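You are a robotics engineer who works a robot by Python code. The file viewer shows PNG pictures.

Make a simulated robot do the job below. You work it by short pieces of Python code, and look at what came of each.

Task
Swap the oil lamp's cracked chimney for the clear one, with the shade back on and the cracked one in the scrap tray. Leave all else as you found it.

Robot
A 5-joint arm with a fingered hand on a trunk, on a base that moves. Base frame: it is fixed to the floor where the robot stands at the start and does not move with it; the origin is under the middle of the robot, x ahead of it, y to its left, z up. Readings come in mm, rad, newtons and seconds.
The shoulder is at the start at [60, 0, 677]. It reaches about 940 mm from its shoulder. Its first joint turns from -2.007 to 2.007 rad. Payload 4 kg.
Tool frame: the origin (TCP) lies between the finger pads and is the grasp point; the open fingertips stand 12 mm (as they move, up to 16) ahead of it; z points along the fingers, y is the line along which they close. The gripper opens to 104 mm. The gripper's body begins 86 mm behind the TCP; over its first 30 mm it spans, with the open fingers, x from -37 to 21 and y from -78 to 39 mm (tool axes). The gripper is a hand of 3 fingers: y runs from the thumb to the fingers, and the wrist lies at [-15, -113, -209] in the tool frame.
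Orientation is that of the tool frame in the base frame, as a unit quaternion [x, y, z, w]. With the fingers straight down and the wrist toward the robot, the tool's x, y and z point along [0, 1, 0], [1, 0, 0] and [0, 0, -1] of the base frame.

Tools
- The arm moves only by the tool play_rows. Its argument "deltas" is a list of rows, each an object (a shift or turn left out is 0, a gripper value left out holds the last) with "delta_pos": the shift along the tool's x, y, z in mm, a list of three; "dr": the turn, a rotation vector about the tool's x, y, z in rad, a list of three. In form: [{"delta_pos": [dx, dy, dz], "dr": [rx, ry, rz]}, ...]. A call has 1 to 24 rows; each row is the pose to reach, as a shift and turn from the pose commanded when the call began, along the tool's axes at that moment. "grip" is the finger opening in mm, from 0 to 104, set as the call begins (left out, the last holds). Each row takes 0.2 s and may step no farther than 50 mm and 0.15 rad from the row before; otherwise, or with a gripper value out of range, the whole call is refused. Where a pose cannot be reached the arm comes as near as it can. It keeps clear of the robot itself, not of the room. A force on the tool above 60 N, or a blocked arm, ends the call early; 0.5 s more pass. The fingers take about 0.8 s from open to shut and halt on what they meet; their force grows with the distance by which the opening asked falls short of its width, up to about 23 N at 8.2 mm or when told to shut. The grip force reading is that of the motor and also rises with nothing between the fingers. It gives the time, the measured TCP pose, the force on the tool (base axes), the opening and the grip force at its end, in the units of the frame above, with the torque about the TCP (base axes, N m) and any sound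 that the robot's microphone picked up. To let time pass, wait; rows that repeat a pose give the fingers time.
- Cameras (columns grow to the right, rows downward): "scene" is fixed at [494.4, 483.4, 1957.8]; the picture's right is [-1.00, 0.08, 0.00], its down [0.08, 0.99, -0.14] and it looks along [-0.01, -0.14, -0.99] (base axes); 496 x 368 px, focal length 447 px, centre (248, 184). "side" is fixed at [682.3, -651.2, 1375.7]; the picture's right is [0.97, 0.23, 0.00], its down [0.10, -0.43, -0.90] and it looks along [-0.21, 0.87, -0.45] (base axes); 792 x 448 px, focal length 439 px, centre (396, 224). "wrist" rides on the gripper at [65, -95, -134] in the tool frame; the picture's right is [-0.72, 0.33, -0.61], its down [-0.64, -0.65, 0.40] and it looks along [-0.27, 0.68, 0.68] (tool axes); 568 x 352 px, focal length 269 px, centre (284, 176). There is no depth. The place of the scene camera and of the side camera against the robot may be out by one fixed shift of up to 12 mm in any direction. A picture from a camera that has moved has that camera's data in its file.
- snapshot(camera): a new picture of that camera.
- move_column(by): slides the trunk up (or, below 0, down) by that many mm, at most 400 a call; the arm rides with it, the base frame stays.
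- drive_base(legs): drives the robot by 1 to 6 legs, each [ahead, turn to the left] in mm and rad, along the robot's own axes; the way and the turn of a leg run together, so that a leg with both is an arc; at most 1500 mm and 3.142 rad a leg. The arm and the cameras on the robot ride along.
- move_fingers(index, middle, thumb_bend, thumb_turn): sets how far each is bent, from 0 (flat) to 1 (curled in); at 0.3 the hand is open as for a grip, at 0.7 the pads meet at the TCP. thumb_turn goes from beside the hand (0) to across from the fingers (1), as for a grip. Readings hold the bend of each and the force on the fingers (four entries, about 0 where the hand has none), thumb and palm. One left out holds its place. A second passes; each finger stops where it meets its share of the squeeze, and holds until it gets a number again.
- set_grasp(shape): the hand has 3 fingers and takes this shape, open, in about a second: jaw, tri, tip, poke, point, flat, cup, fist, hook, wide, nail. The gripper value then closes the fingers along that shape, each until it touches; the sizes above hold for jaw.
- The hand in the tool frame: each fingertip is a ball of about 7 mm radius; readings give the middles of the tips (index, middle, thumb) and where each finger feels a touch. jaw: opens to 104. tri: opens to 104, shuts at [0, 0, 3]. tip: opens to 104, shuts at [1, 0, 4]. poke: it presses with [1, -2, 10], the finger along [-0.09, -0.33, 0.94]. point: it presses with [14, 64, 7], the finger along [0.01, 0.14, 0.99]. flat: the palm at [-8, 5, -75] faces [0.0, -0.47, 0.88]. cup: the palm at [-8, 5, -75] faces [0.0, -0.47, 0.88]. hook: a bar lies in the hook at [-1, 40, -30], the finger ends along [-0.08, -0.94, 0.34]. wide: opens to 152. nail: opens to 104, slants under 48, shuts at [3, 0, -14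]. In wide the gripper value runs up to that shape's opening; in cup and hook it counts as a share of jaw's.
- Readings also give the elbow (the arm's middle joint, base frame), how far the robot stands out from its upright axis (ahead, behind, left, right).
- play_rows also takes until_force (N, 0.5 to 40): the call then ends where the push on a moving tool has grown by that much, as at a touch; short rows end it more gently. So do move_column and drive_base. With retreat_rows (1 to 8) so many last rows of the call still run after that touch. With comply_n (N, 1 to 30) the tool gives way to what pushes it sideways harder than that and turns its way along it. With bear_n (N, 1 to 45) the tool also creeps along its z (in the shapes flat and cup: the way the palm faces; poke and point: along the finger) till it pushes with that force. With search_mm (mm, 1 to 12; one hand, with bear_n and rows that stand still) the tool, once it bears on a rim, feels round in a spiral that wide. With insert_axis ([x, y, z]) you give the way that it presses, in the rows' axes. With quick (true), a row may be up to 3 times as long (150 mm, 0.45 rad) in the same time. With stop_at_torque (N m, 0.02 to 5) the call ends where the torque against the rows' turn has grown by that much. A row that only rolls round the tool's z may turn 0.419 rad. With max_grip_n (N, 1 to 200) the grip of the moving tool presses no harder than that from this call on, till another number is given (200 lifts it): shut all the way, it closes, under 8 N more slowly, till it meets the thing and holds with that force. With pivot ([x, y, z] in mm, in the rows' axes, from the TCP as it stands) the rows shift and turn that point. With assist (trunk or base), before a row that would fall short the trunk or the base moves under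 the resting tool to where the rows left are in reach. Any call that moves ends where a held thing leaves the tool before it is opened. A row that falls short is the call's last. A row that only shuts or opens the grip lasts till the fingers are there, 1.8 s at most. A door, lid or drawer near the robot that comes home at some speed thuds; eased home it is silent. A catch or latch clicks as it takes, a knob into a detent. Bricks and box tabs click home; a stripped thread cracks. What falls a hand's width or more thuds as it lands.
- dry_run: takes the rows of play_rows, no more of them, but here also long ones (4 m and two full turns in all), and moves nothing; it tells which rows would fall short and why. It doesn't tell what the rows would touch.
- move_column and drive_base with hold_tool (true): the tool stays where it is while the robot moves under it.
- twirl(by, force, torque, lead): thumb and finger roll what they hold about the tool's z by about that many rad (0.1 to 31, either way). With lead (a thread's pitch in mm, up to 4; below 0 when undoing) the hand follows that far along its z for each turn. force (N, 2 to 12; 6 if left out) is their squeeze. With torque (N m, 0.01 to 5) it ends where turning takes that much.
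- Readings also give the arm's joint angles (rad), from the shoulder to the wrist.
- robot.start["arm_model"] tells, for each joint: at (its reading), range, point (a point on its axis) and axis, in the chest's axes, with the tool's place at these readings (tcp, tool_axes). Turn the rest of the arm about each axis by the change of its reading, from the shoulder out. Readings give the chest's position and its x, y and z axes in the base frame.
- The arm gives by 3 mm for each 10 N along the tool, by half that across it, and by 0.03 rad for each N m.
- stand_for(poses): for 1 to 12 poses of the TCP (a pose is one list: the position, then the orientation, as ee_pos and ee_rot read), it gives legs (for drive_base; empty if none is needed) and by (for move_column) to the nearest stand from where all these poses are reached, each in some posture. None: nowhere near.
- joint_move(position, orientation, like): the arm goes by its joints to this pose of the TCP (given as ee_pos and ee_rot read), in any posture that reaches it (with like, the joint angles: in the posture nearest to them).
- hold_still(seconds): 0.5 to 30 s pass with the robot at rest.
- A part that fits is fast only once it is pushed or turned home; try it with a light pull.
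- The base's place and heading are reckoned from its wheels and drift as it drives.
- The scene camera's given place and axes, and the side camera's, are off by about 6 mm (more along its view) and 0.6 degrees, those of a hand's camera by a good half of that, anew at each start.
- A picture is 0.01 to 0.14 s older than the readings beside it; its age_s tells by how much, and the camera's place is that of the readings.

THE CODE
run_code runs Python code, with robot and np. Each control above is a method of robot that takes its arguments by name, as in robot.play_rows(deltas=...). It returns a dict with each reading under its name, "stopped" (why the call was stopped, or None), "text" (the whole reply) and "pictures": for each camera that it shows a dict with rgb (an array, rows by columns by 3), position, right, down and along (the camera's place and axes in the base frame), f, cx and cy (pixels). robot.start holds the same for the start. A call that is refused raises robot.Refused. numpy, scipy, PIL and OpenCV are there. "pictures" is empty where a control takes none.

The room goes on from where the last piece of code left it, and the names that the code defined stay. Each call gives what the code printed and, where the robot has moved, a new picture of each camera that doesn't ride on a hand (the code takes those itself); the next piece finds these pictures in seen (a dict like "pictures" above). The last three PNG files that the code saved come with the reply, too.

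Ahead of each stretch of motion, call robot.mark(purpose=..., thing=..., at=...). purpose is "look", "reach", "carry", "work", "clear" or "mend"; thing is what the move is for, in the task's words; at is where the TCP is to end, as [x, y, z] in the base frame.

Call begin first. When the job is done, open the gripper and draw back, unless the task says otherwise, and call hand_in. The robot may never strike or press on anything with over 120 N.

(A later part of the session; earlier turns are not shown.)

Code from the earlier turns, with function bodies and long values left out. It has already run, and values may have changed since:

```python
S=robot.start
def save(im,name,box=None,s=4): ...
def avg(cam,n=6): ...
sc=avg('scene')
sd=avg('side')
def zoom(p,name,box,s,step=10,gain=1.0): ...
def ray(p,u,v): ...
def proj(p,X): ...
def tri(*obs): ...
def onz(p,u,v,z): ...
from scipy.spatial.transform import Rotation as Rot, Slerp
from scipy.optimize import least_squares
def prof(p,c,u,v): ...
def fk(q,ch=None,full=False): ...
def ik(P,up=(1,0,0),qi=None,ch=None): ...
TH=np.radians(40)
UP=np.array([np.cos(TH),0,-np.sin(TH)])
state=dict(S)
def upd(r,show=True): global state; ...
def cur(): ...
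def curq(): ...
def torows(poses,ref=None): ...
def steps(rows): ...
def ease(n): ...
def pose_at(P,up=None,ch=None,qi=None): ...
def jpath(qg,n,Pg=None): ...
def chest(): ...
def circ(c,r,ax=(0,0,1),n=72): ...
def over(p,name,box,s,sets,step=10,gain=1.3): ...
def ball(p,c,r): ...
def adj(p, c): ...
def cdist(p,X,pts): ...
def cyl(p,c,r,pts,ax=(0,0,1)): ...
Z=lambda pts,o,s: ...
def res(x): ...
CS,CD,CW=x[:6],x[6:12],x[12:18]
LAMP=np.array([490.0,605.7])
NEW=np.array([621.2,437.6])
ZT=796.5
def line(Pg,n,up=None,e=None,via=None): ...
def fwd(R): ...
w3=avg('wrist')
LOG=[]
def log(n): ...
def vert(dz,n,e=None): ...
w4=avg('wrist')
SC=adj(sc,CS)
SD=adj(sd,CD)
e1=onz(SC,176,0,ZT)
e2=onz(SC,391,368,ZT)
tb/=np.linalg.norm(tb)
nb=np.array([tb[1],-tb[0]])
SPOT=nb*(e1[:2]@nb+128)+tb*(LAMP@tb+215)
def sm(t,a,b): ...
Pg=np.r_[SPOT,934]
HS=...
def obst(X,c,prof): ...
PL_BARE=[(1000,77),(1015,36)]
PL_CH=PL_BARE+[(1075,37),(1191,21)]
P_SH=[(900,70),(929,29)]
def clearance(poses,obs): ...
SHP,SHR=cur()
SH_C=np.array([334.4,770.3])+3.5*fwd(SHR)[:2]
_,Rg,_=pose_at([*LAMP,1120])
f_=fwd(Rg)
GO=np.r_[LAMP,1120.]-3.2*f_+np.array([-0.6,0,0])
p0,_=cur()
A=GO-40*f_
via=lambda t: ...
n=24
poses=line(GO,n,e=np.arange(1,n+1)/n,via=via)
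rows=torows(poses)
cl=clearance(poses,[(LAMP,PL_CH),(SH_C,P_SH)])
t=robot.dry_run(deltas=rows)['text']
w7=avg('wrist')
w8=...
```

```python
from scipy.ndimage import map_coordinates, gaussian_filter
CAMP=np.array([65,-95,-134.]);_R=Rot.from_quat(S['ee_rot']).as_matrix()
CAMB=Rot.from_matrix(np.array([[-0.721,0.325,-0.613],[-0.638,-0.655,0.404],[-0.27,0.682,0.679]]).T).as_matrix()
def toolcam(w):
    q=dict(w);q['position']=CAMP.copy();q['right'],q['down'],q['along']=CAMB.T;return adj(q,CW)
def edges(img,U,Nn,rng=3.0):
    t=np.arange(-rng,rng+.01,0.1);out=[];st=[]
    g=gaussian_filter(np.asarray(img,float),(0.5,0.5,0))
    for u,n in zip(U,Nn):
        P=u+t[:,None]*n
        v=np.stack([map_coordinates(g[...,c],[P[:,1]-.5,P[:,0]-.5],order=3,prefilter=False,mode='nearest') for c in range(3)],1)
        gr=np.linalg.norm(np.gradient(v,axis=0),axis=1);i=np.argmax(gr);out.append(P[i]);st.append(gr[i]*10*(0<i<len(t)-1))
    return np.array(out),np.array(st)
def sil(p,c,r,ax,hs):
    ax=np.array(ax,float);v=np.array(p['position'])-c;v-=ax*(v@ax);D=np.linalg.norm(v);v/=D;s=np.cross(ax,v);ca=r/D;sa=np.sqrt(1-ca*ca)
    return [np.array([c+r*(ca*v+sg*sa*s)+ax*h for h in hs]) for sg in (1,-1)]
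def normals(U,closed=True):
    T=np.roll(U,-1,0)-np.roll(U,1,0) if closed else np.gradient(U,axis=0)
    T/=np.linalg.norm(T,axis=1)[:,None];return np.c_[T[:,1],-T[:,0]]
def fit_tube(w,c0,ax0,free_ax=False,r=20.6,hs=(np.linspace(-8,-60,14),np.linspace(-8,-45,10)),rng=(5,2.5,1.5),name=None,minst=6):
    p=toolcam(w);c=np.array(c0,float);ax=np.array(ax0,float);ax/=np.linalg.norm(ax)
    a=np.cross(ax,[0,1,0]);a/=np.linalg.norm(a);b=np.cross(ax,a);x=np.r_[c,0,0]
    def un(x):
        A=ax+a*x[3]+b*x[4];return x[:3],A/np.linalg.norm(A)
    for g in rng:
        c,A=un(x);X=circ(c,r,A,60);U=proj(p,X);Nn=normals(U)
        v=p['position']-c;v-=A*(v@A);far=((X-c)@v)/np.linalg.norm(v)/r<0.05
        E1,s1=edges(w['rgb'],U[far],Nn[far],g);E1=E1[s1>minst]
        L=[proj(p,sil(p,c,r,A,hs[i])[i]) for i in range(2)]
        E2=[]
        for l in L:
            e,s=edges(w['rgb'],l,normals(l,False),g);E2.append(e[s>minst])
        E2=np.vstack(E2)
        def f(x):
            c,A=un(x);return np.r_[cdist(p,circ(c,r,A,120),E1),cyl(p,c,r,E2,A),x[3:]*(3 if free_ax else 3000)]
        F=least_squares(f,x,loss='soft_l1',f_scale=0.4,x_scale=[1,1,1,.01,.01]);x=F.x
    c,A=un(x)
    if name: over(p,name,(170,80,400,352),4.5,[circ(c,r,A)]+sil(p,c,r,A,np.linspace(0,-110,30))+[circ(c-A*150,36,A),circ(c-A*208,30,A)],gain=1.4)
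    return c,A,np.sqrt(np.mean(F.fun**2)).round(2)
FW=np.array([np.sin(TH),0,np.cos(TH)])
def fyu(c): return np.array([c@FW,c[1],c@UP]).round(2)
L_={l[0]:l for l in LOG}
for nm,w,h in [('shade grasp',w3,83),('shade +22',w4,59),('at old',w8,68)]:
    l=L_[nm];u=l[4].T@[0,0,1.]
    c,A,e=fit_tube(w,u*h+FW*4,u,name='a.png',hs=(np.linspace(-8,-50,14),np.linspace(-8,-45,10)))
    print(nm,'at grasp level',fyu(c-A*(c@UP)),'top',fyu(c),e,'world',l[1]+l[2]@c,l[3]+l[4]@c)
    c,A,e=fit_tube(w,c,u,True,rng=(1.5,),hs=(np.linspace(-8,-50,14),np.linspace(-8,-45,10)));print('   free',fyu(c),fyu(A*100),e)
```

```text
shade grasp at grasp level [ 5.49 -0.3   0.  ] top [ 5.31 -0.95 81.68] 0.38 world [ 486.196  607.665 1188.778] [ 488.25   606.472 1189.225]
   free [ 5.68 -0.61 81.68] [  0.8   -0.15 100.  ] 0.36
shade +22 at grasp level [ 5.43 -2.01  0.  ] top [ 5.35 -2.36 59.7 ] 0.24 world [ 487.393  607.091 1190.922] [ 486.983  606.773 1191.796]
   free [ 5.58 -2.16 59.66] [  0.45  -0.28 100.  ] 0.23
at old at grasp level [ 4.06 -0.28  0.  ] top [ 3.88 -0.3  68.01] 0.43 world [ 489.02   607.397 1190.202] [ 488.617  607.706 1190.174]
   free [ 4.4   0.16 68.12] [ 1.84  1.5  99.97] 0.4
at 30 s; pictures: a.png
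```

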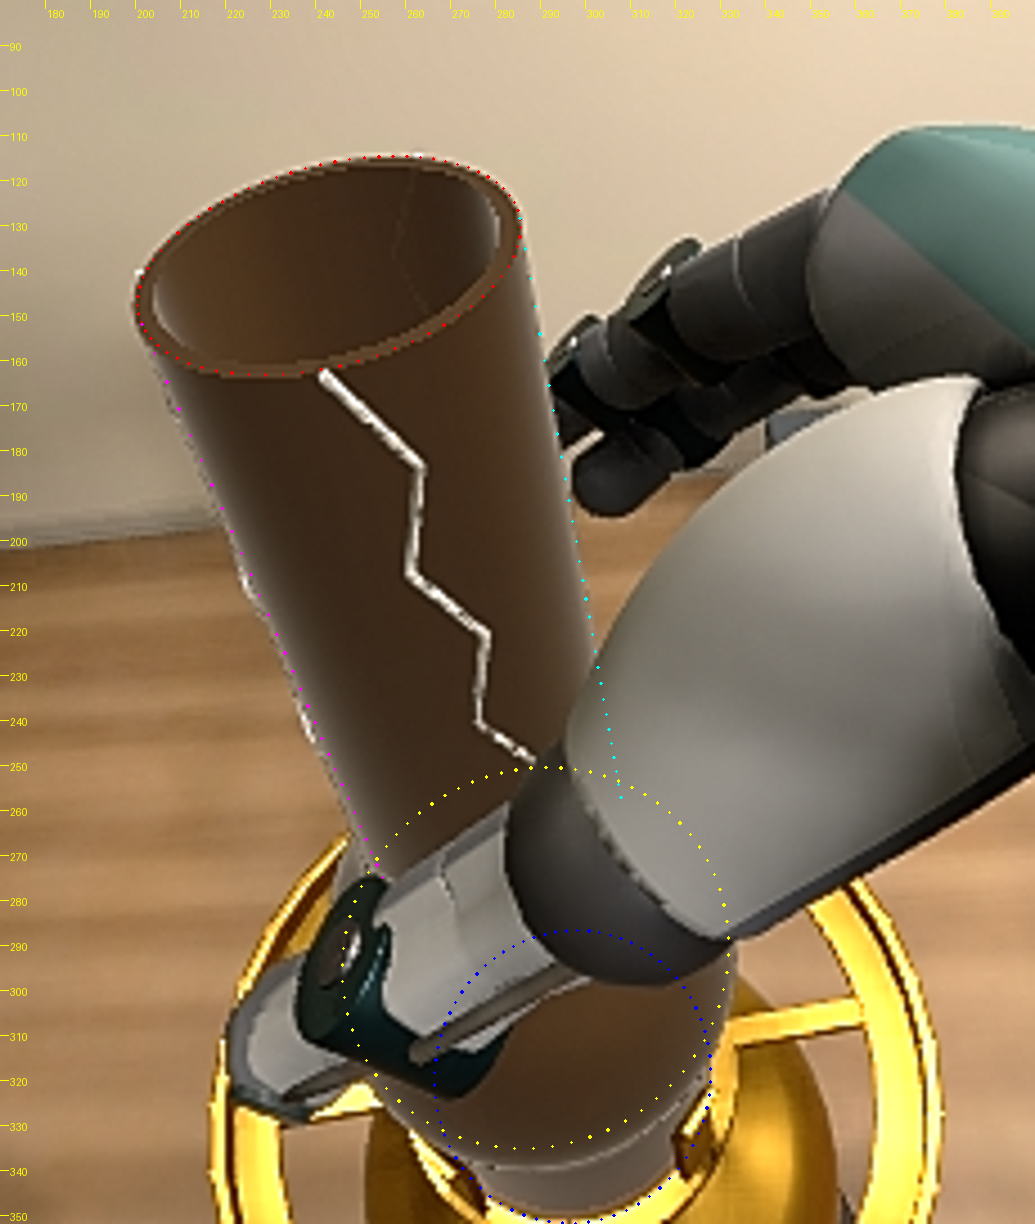

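```python
robot.mark(purpose='reach',thing='cracked chimney',at=(cur()[0]+1.5*fwd(cur()[1])).tolist())
d=(FW*1.5+np.array([0,-0.3,0])).round(2).tolist()
upd(robot.play_rows(deltas=[{'delta_pos':d}]*10,grip=0,max_grip_n=9));log('old grasp')
w9=avg('wrist');u=cur()[1].T@[0,0,1.]
c,A,e=fit_tube(w9,u*68+FW*2.5,u,name='a.png');print(fyu(c),e)
```

```text
{'stopped': None, 'clock': 32.2, 'ee_pos': [489.4, 605.9, 1122.3], 'ee_rot': [0.605, 0.675, 0.281, -0.314], 'contact_force': [0.3, 0.0, 0.1], 'moment': [-0.04, 0.02, 0.0], 'width': 41.4, 'grasp_force': 0.1, 'finger forces': [0.3, 0.0, 0.1, 0.0, 0.1, 0.0], 'fingertips': [[5.8, 19.5, 3.1], [-9.8, 23.9, 4.0], [0.4, -35.0, 3.2]], 'chest position': [1.0, -0.4, 1100.4]}
['mean force: [0.07, 0.22, 0.05]', 'touch: [[4.6, 13.2, 2.9], -, -]']
old grasp read [ 489.4  605.9 1122.3] fk [ 489.093  604.585 1121.83 ] up [ 0.765 -0.001 -0.645] [ 0.765 -0.001 -0.644]
[ -8.52 -21.91  77.71] 0.49
at 32 s; pictures: scene, side, a.png
```

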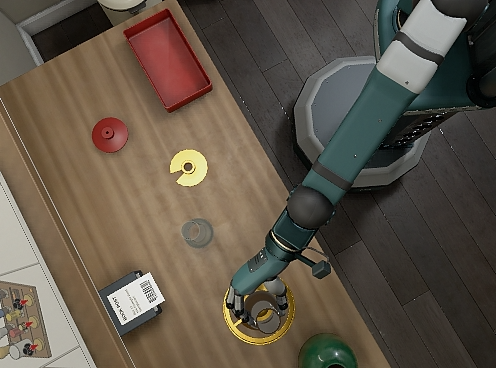

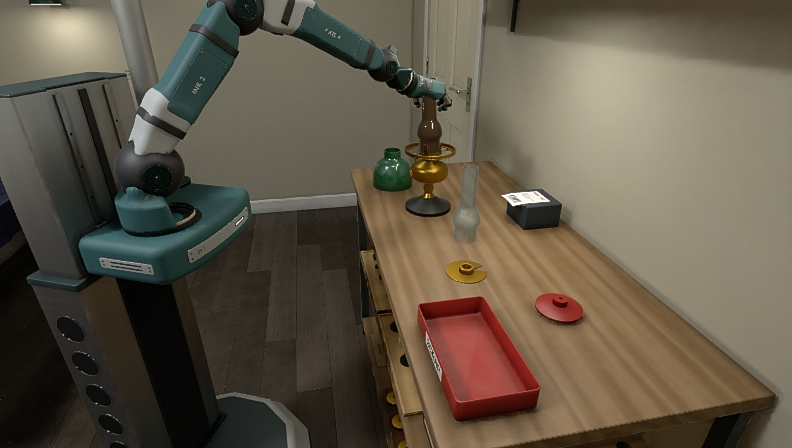

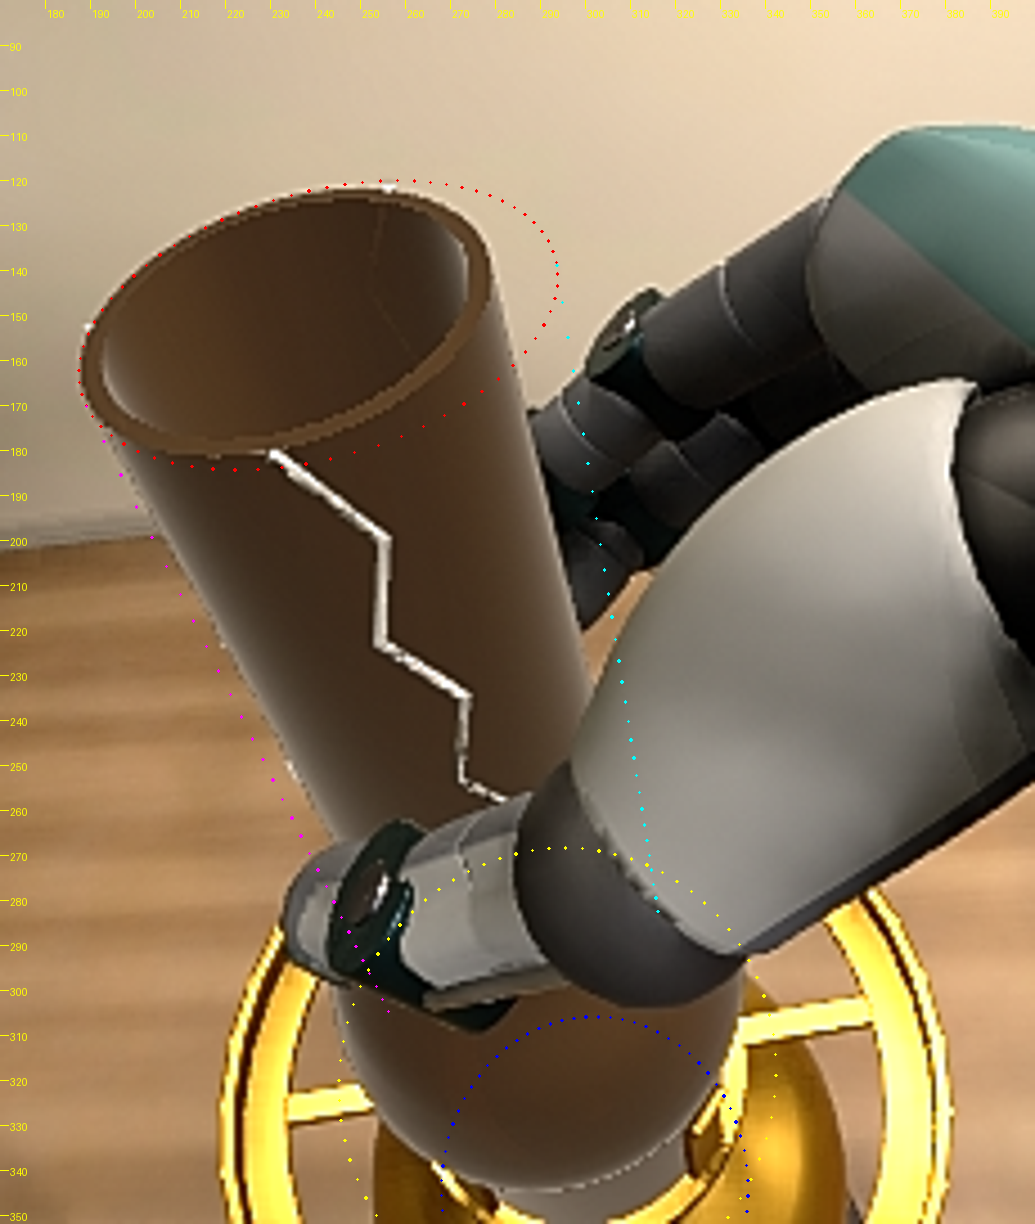

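```python
upd(robot.hold_still(seconds=0.8));print(state['bend'])
w9=avg('wrist');zoom(w9,'a.png',(170,80,400,352),4.5,gain=1.4)
zoom(avg('scene'),'b.png',(200,250,320,360),8)
zoom(avg('side'),'c.png',(390,50,480,220),7,gain=1.3)
```

```text
{'stopped': None, 'clock': 33.0, 'ee_pos': [489.3, 606.0, 1122.1], 'ee_rot': [0.605, 0.675, 0.281, -0.314], 'contact_force': [0.1, 0.0, 0.3], 'moment': [-0.03, 0.02, -0.02], 'width': 35.8, 'grasp_force': 8.9, 'finger forces': [5.8, 2.2, 0.0, 0.0, 7.8, 0.0], 'fingertips': [[6.1, 20.6, 4.8], [-11.6, 22.0, 3.6], [-0.3, -31.2, 2.8]], 'chest position': [1.0, -0.3, 1100.4]}
['mean force: [0.38, 0.25, 0.11]', 'touch: [[5.7, 16.6, 3.5], [-9.8, 17.0, 5.2], [1.2, -24.4, 3.7]]']
[0.59, 0.58, 0.55, 1.0]
at 33 s; pictures: scene, side, a.png, b.png, c.png
```

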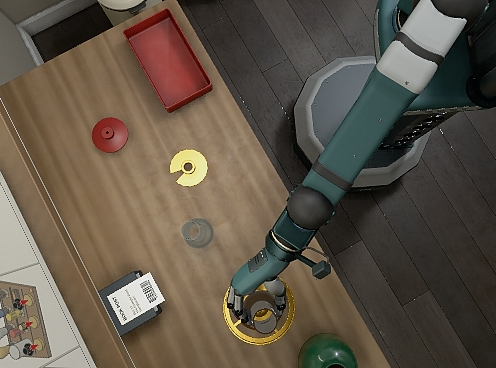

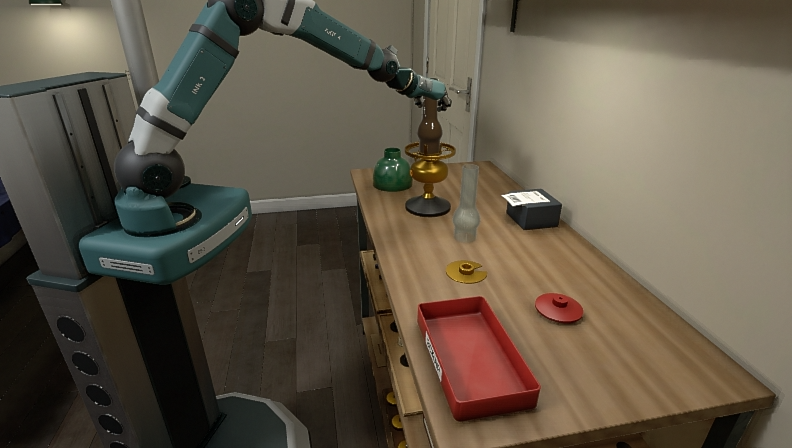

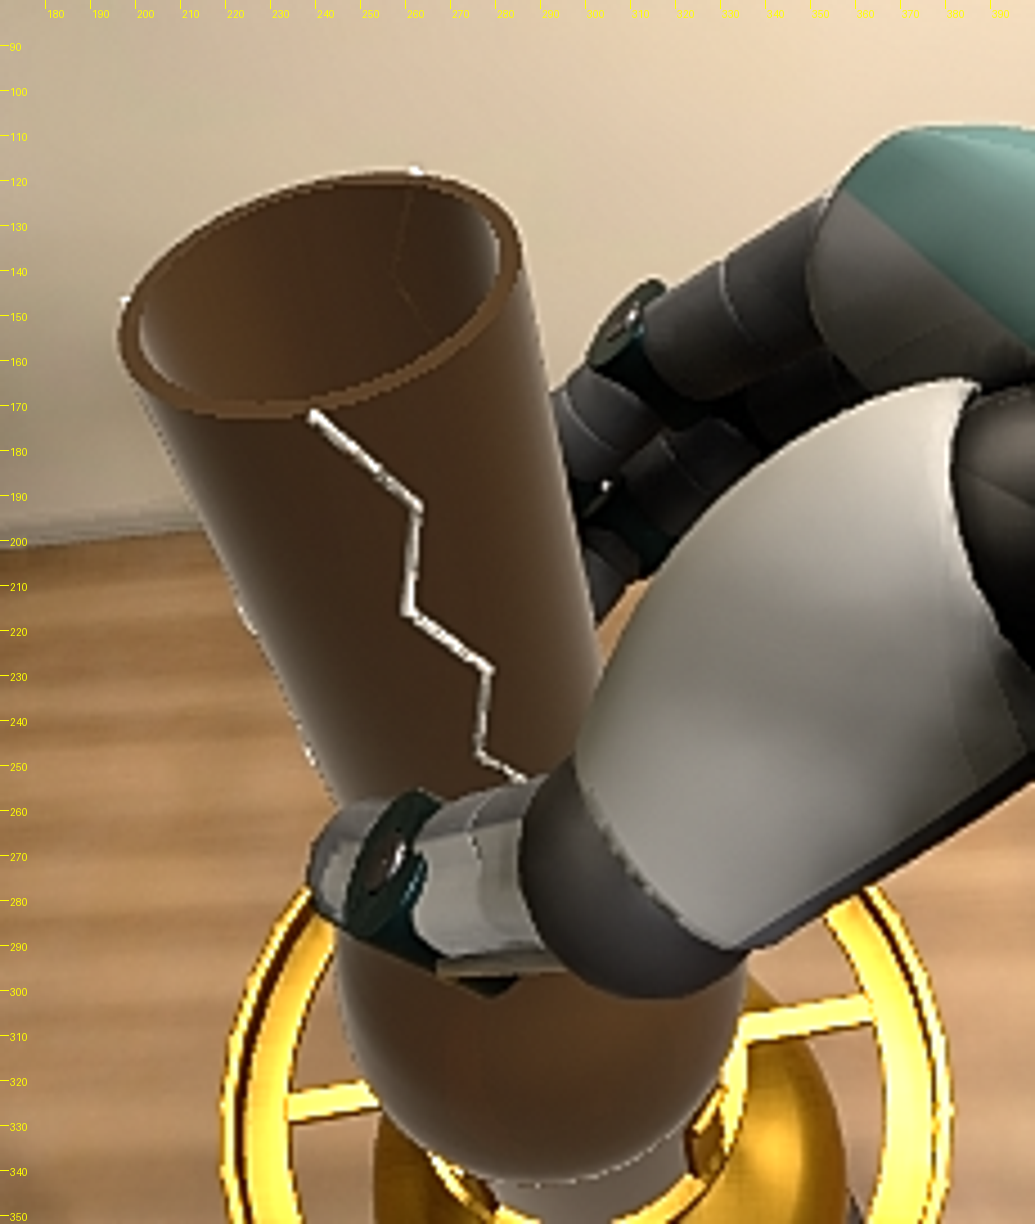

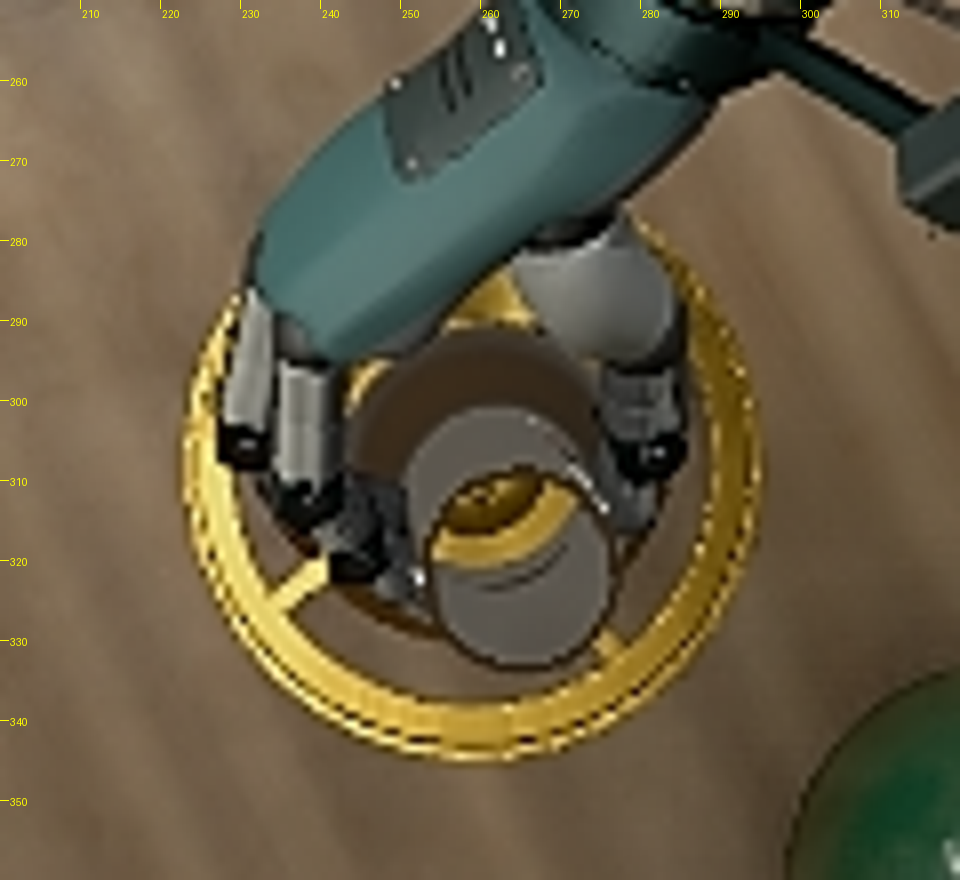

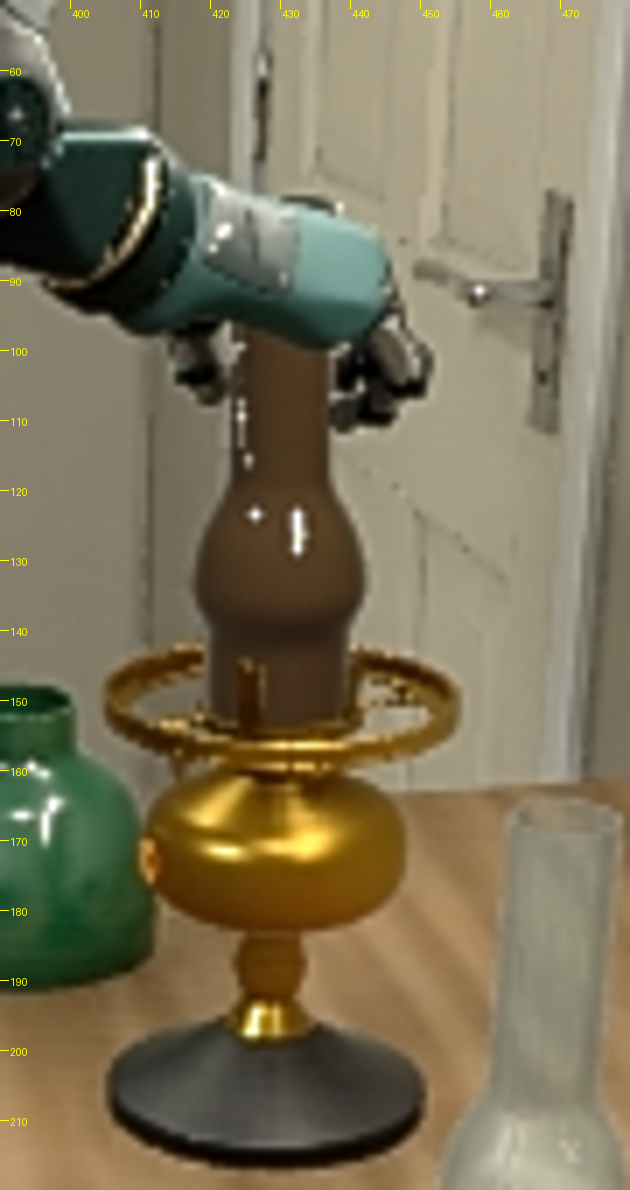

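```python
log('old held');u=cur()[1].T@[0,0,1.]
A0=u+np.array([0,-0.033,0])
c,A,e=fit_tube(w9,u*68+FW*2+[0,-6.7,0],A0,True,rng=(4,2,1.5),name='a.png');print(fyu(c),fyu(A*100),e,'base',fyu(c-208*A))
c,A,e=fit_tube(w9,c,A0,False,rng=(2,1.5));print(fyu(c),fyu(A*100),e,'base',fyu(c-208*A))
```

```text
old held read [ 489.3  606.  1122.1] fk [ 489.093  604.585 1121.83 ] up [ 0.765 -0.001 -0.645] [ 0.765 -0.001 -0.644]
[ 0.9  -7.69 69.61] [ 0.21 -2.68 99.96] 0.17 base [   0.48   -2.12 -138.31]
[ 0.78 -7.88 69.6 ] [-0.24 -3.36 99.94] 0.2 base [   1.27   -0.9  -138.28]
at 33 s; pictures: a.png
```

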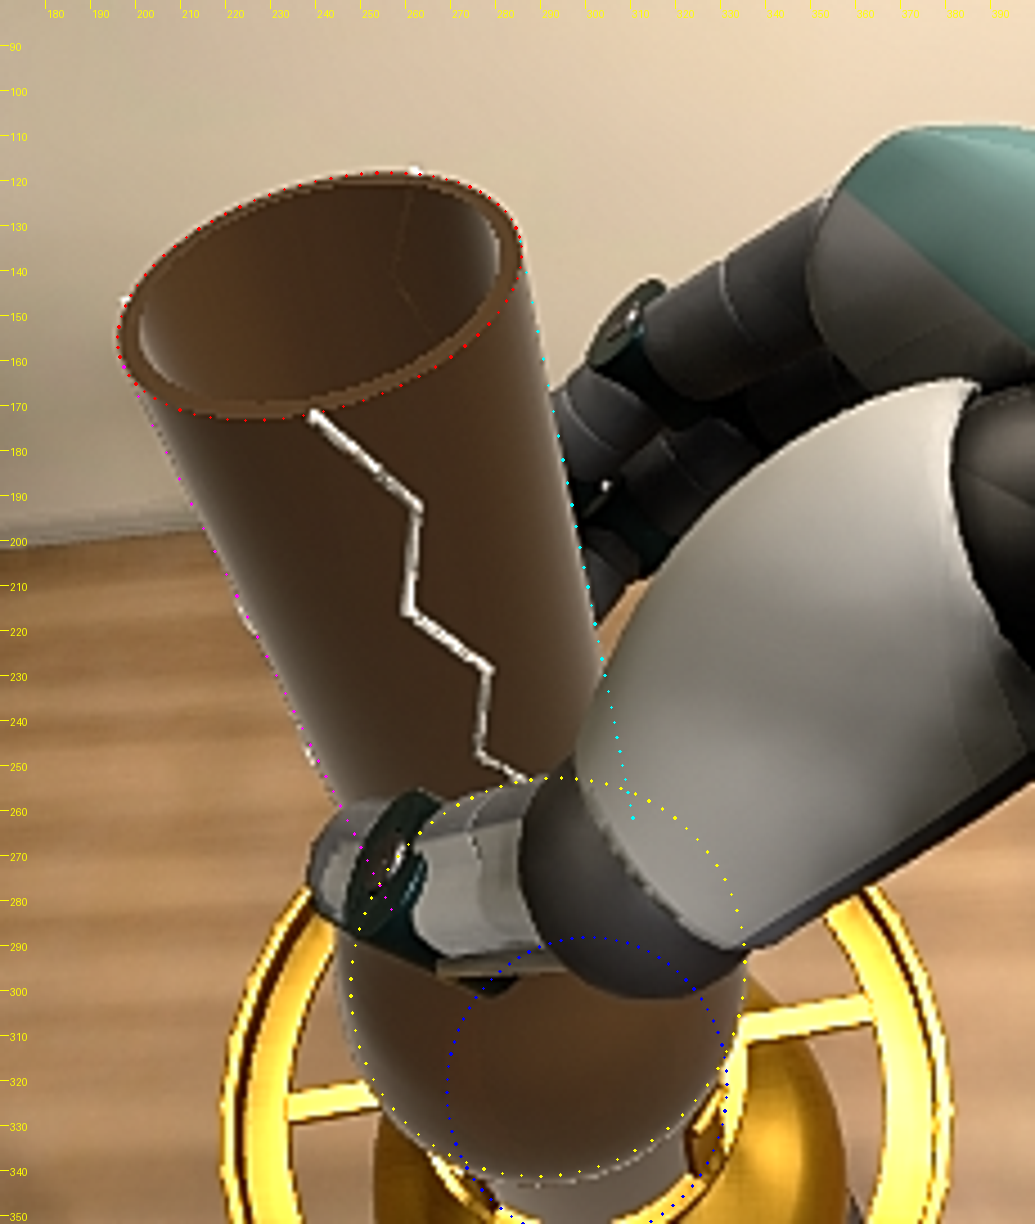

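```python
A_old=UP+np.array([0,-0.03,0]);A_old/=np.linalg.norm(A_old)
p0,r0=cur();OLD_REF=(p0.copy(),r0.copy(),curq(),chest())
def path(Pfun,ufun,ts):
    p0,r0=cur();u0=r0.T@[0,0,1.];qi=curq();out=[]
    pm,Rm,_=pose_at(p0,u0,qi=qi);dyaw=Rot.from_rotvec([0,0,Rot.from_matrix(r0@Rm.T).as_rotvec()[2]]).as_matrix()
    for t in ts:
        p,R,qi=pose_at(Pfun(t),ufun(t),qi=qi);out.append((p,dyaw@R))
    return out
u0=r0.T@[0,0,1.];n=15
poses=path(lambda t:p0+np.array([0,0,72*t])+r0[:,1]*4.0*sm(t,0,0.3),lambda t:u0+(A_old-u0)*sm(t,0,0.3),np.arange(1,n+1)/n)
robot.mark(purpose='carry',thing='cracked chimney',at=[674,-23,938])
upd(robot.play_rows(deltas=torows(poses),until_force=5));log('old up')
w10=avg('wrist');u=cur()[1].T@[0,0,1.]
c,A,e=fit_tube(w10,c,A_old,True,rng=(4,2,1.5),name='a.png');print(fyu(c),fyu(A*100),e,'base',fyu(c-208*A))
zoom(avg('scene'),'b.png',(200,250,320,360),8)
zoom(avg('side'),'c.png',(390,30,480,220),7,gain=1.3)
```

```text
{'stopped': None, 'clock': 37.2, 'ee_pos': [494.0, 605.5, 1193.7], 'ee_rot': [0.615, 0.665, 0.277, -0.321], 'contact_force': [-0.4, 0.1, -1.6], 'moment': [0.0, 0.01, 0.0], 'width': 33.5, 'grasp_force': 9.1, 'finger forces': [6.7, 2.3, 0.0, 0.0, 8.6, 0.1], 'fingertips': [[6.1, 20.6, 4.8], [-11.6, 22.0, 3.6], [-0.3, -31.2, 2.8]], 'chest position': [1.0, -0.2, 1100.4]}
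['touch: [[4.9, 16.3, 3.3], [-9.5, 17.2, 6.4], [-0.6, -26.0, 4.6]]']
old up read [ 494.   605.5 1193.7] fk [ 494.009  604.878 1193.947] up [ 0.767 -0.026 -0.641] [ 0.768 -0.025 -0.64 ]
[-1.96 -7.86 68.99] [-4.44 -3.17 99.85] 0.36 base [   7.28   -1.27 -138.7 ]
at 37 s; pictures: scene, side, a.png, b.png, c.png
```

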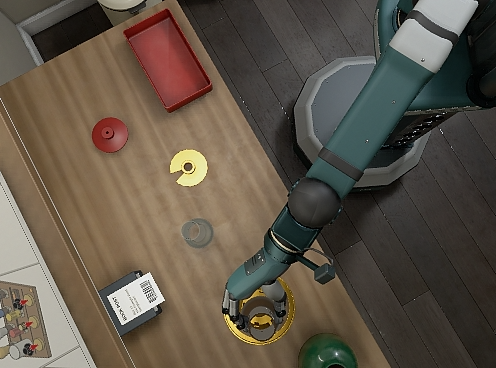

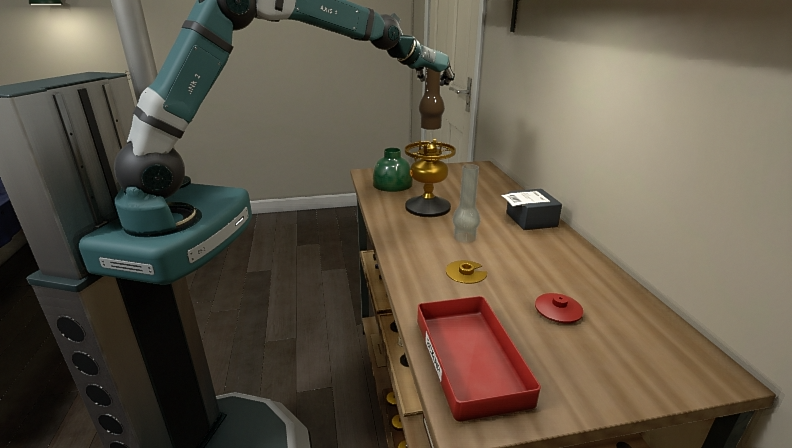

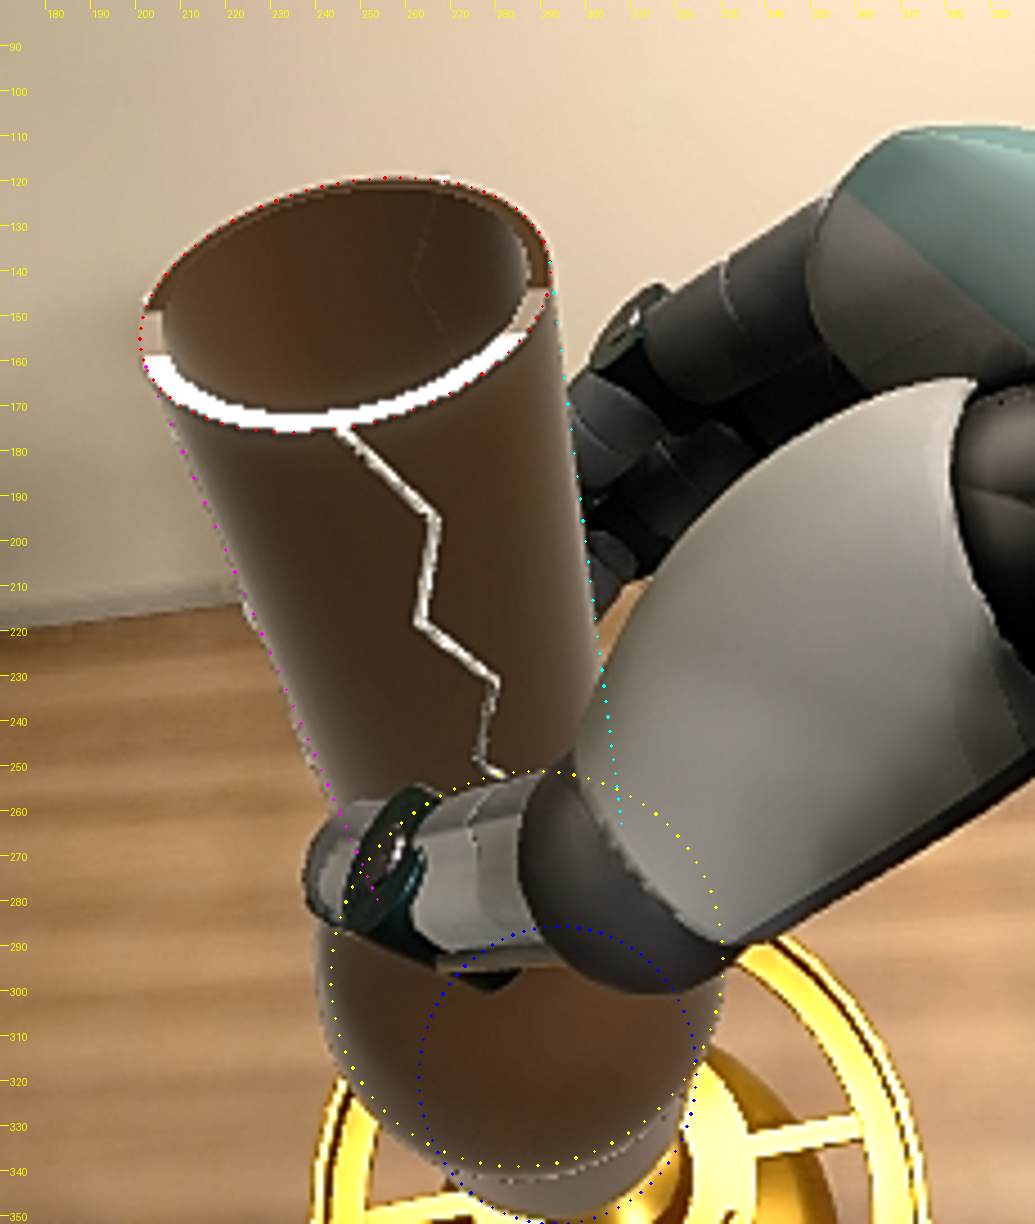

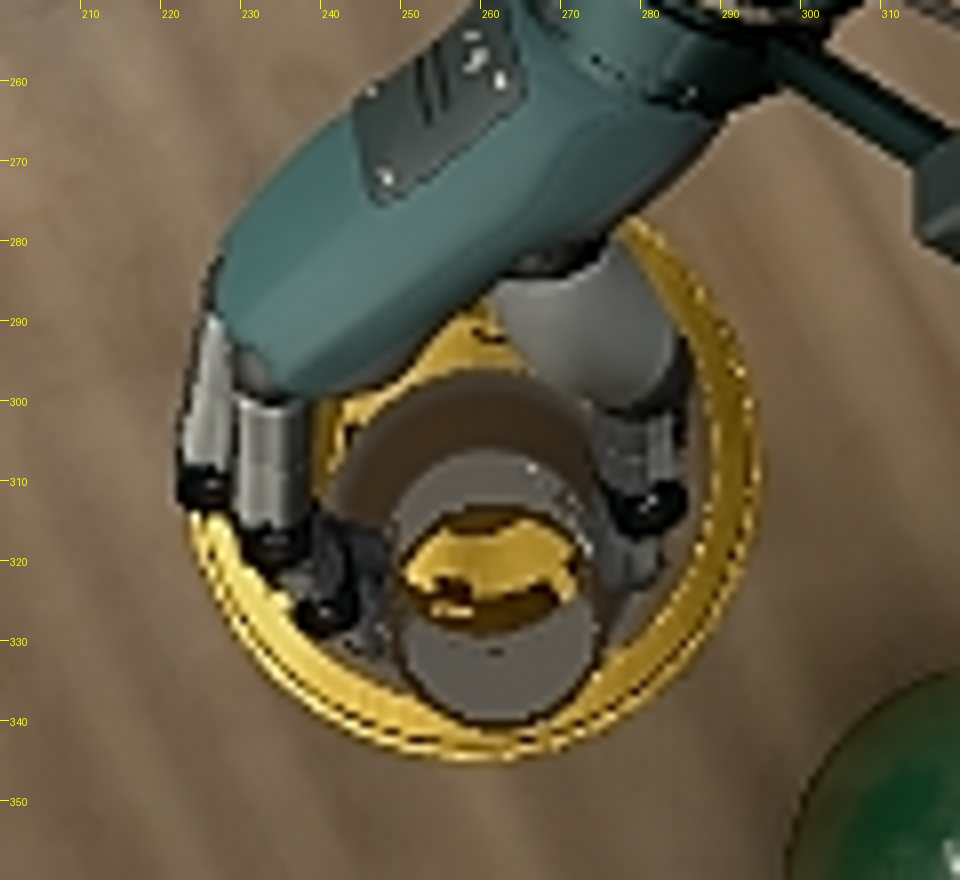

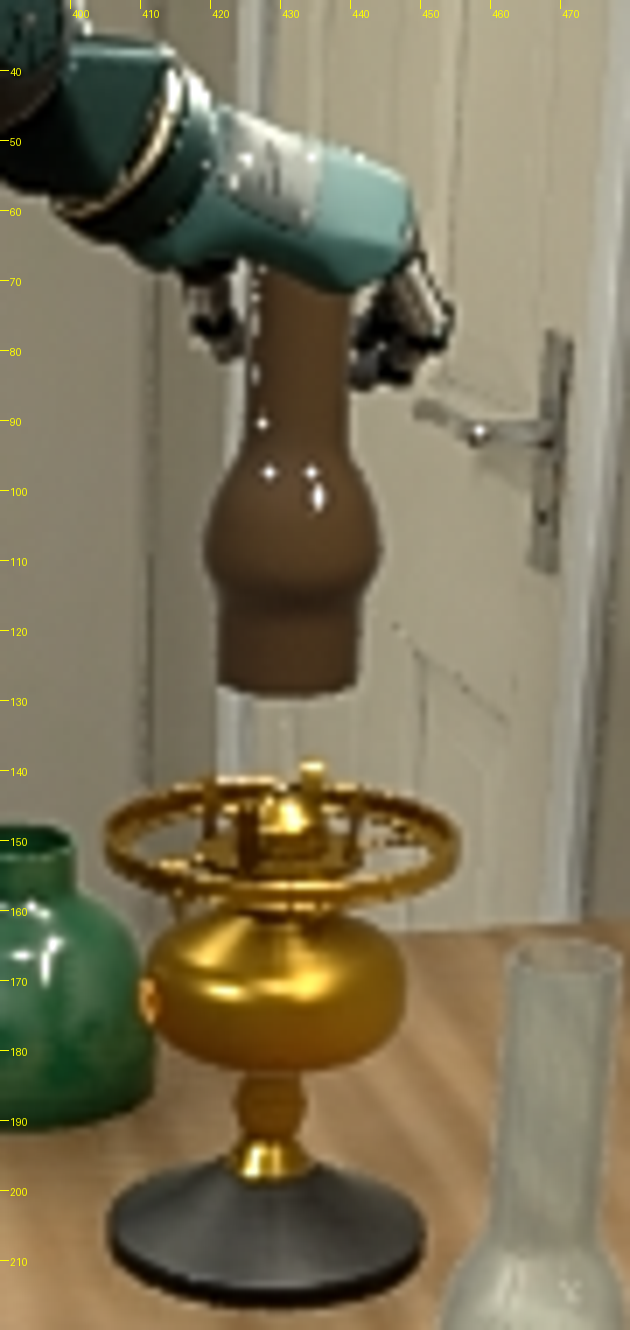

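```python
TRAY=np.array([674.4,-23.1])
def tcp_for(base_w,c,A,H=208):
    b=c-H*A;P=np.array(base_w)+[0,0,138]
    for i in range(3):
        _,R,_=pose_at(P,A,qi=curq());P=np.array(base_w)-R@b
    return P
c_old,A_old=c.copy(),A.copy()
Pg=tcp_for([*TRAY,812],c,A);p0,r0=cur();u0=r0.T@[0,0,1.];print(Pg)
n=24
poses=path(lambda t:np.r_[p0[:2]+(Pg[:2]-p0[:2])*sm(t,0,0.86),p0[2]+(Pg[2]-p0[2])*sm(t,0.38,1)],lambda t:u0+(A-u0)*sm(t,0,0.7),np.arange(1,n+1)/n)
rows=torows(poses);print(steps(rows))
B=np.array([p+R@(c-208*A) for p,R in poses]);print(np.c_[B,np.linalg.norm(B[:,:2]-NEW,axis=1),(B[:,:2]-TRAY)@nb,(B[:,:2]-TRAY)@tb].round(0))
t=robot.dry_run(deltas=rows)['text'];print(t)
```

```text
[677.074 -28.221 950.772]
(np.float64(50.9), np.float64(0.082))
[[ 489.  609. 1055.  216.   98.  651.]
 [ 493.  598. 1055.  205.   96.  640.]
 [ 498.  580. 1055.  188.   94.  621.]
 [ 505.  555. 1055.  165.   90.  596.]
 [ 514.  524. 1055.  138.   85.  564.]
 [ 525.  488. 1055.  109.   79.  527.]
 [ 537.  448. 1055.   85.   73.  485.]
 [ 550.  404. 1055.   79.   66.  440.]
 [ 563.  357. 1055.   99.   59.  392.]
 [ 577.  309. 1053.  136.   51.  342.]
 [ 591.  261. 1046.  179.   44.  293.]
 [ 605.  213. 1033.  225.   36.  244.]
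 [ 618.  168. 1016.  270.   29.  197.]
 [ 631.  125.  996.  313.   23.  153.]
 [ 642.   86.  973.  352.   17.  113.]
 [ 652.   52.  948.  386.   11.   78.]
 [ 660.   24.  922.  415.    7.   49.]
 [ 667.    2.  897.  438.    4.   26.]
 [ 671.  -13.  874.  454.    1.   10.]
 [ 674.  -22.  853.  462.    0.    2.]
 [ 674.  -23.  836.  464.    0.    0.]
 [ 674.  -23.  823.  464.    0.    0.]
 [ 674.  -23.  815.  464.    0.    0.]
 [ 674.  -23.  812.  464.    0.    0.]]
every row is in reach
fingertips at the last pose, as now bent (base frame): [[695.0, -41.0, 951.0], [686.0, -48.0, 938.0], [659.0, -3.0, 949.0]]
at 37 s; pictures: scene, side
```

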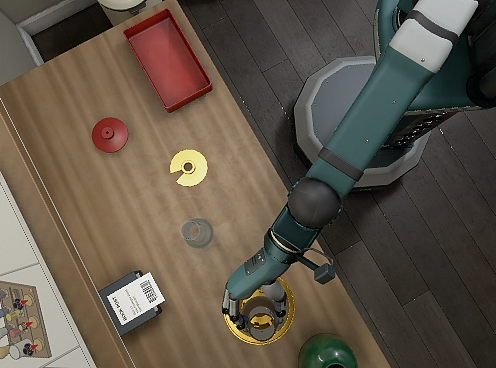

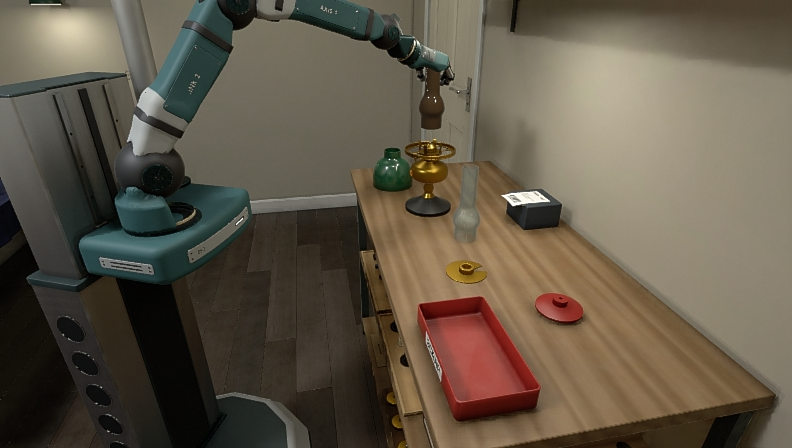

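```python
poses=path(lambda t:np.r_[p0[:2]+(Pg[:2]-p0[:2])*sm(t,0,0.91),p0[2]+(Pg[2]-p0[2])*sm(t,0.4,1)],lambda t:u0+(A-u0)*sm(t,0,0.7),np.arange(1,n+1)/n)
rows=torows(poses);print(steps(rows))
robot.mark(purpose='carry',thing='cracked chimney',at=(Pg-[0,0,12]).tolist())
upd(robot.play_rows(deltas=rows));log('over tray')
w11=avg('wrist');u=cur()[1].T@[0,0,1.]
c,A,e=fit_tube(w11,c,A,True,rng=(4,2,1.5),name='a.png');print(fyu(c),fyu(A*100),e,'base',fyu(c-208*A),'world axis',cur()[1]@A)
sc11=avg('scene');zoom(sc11,'b.png',(215,265,305,355),12)
sd11=avg('side');zoom(sd11,'c.png',(400,230,560,430),6,gain=1.3)
```

```text
(np.float64(48.8), np.float64(0.078))
{'stopped': None, 'clock': 42.4, 'ee_pos': [676.7, -28.6, 949.9], 'ee_rot': [0.867, 0.295, 0.374, -0.148], 'contact_force': [-0.3, 0.3, -0.8], 'moment': [-0.02, 0.03, -0.02], 'width': 32.8, 'grasp_force': 9.5, 'finger forces': [6.3, 2.0, 0.0, 0.0, 8.3, 0.0], 'fingertips': [[6.1, 20.6, 4.8], [-11.6, 22.0, 3.6], [-0.3, -31.2, 2.8]], 'chest position': [1.1, -0.5, 1100.4]}
['touch: [[5.2, 16.1, 3.7], [-8.8, 16.6, 5.5], [1.8, -25.2, 3.8]]']
over tray read [676.7 -28.6 949.9] fk [676.376 -29.647 951.337] up [ 0.735 -0.036 -0.677] [ 0.737 -0.033 -0.675]
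[-3.83 -7.39 68.59] [-7.95 -2.66 99.65] 0.23 base [  12.7    -1.86 -138.68] world axis [-0.021 -0.028  0.999]
at 42 s; pictures: scene, side, a.png, b.png, c.png
```

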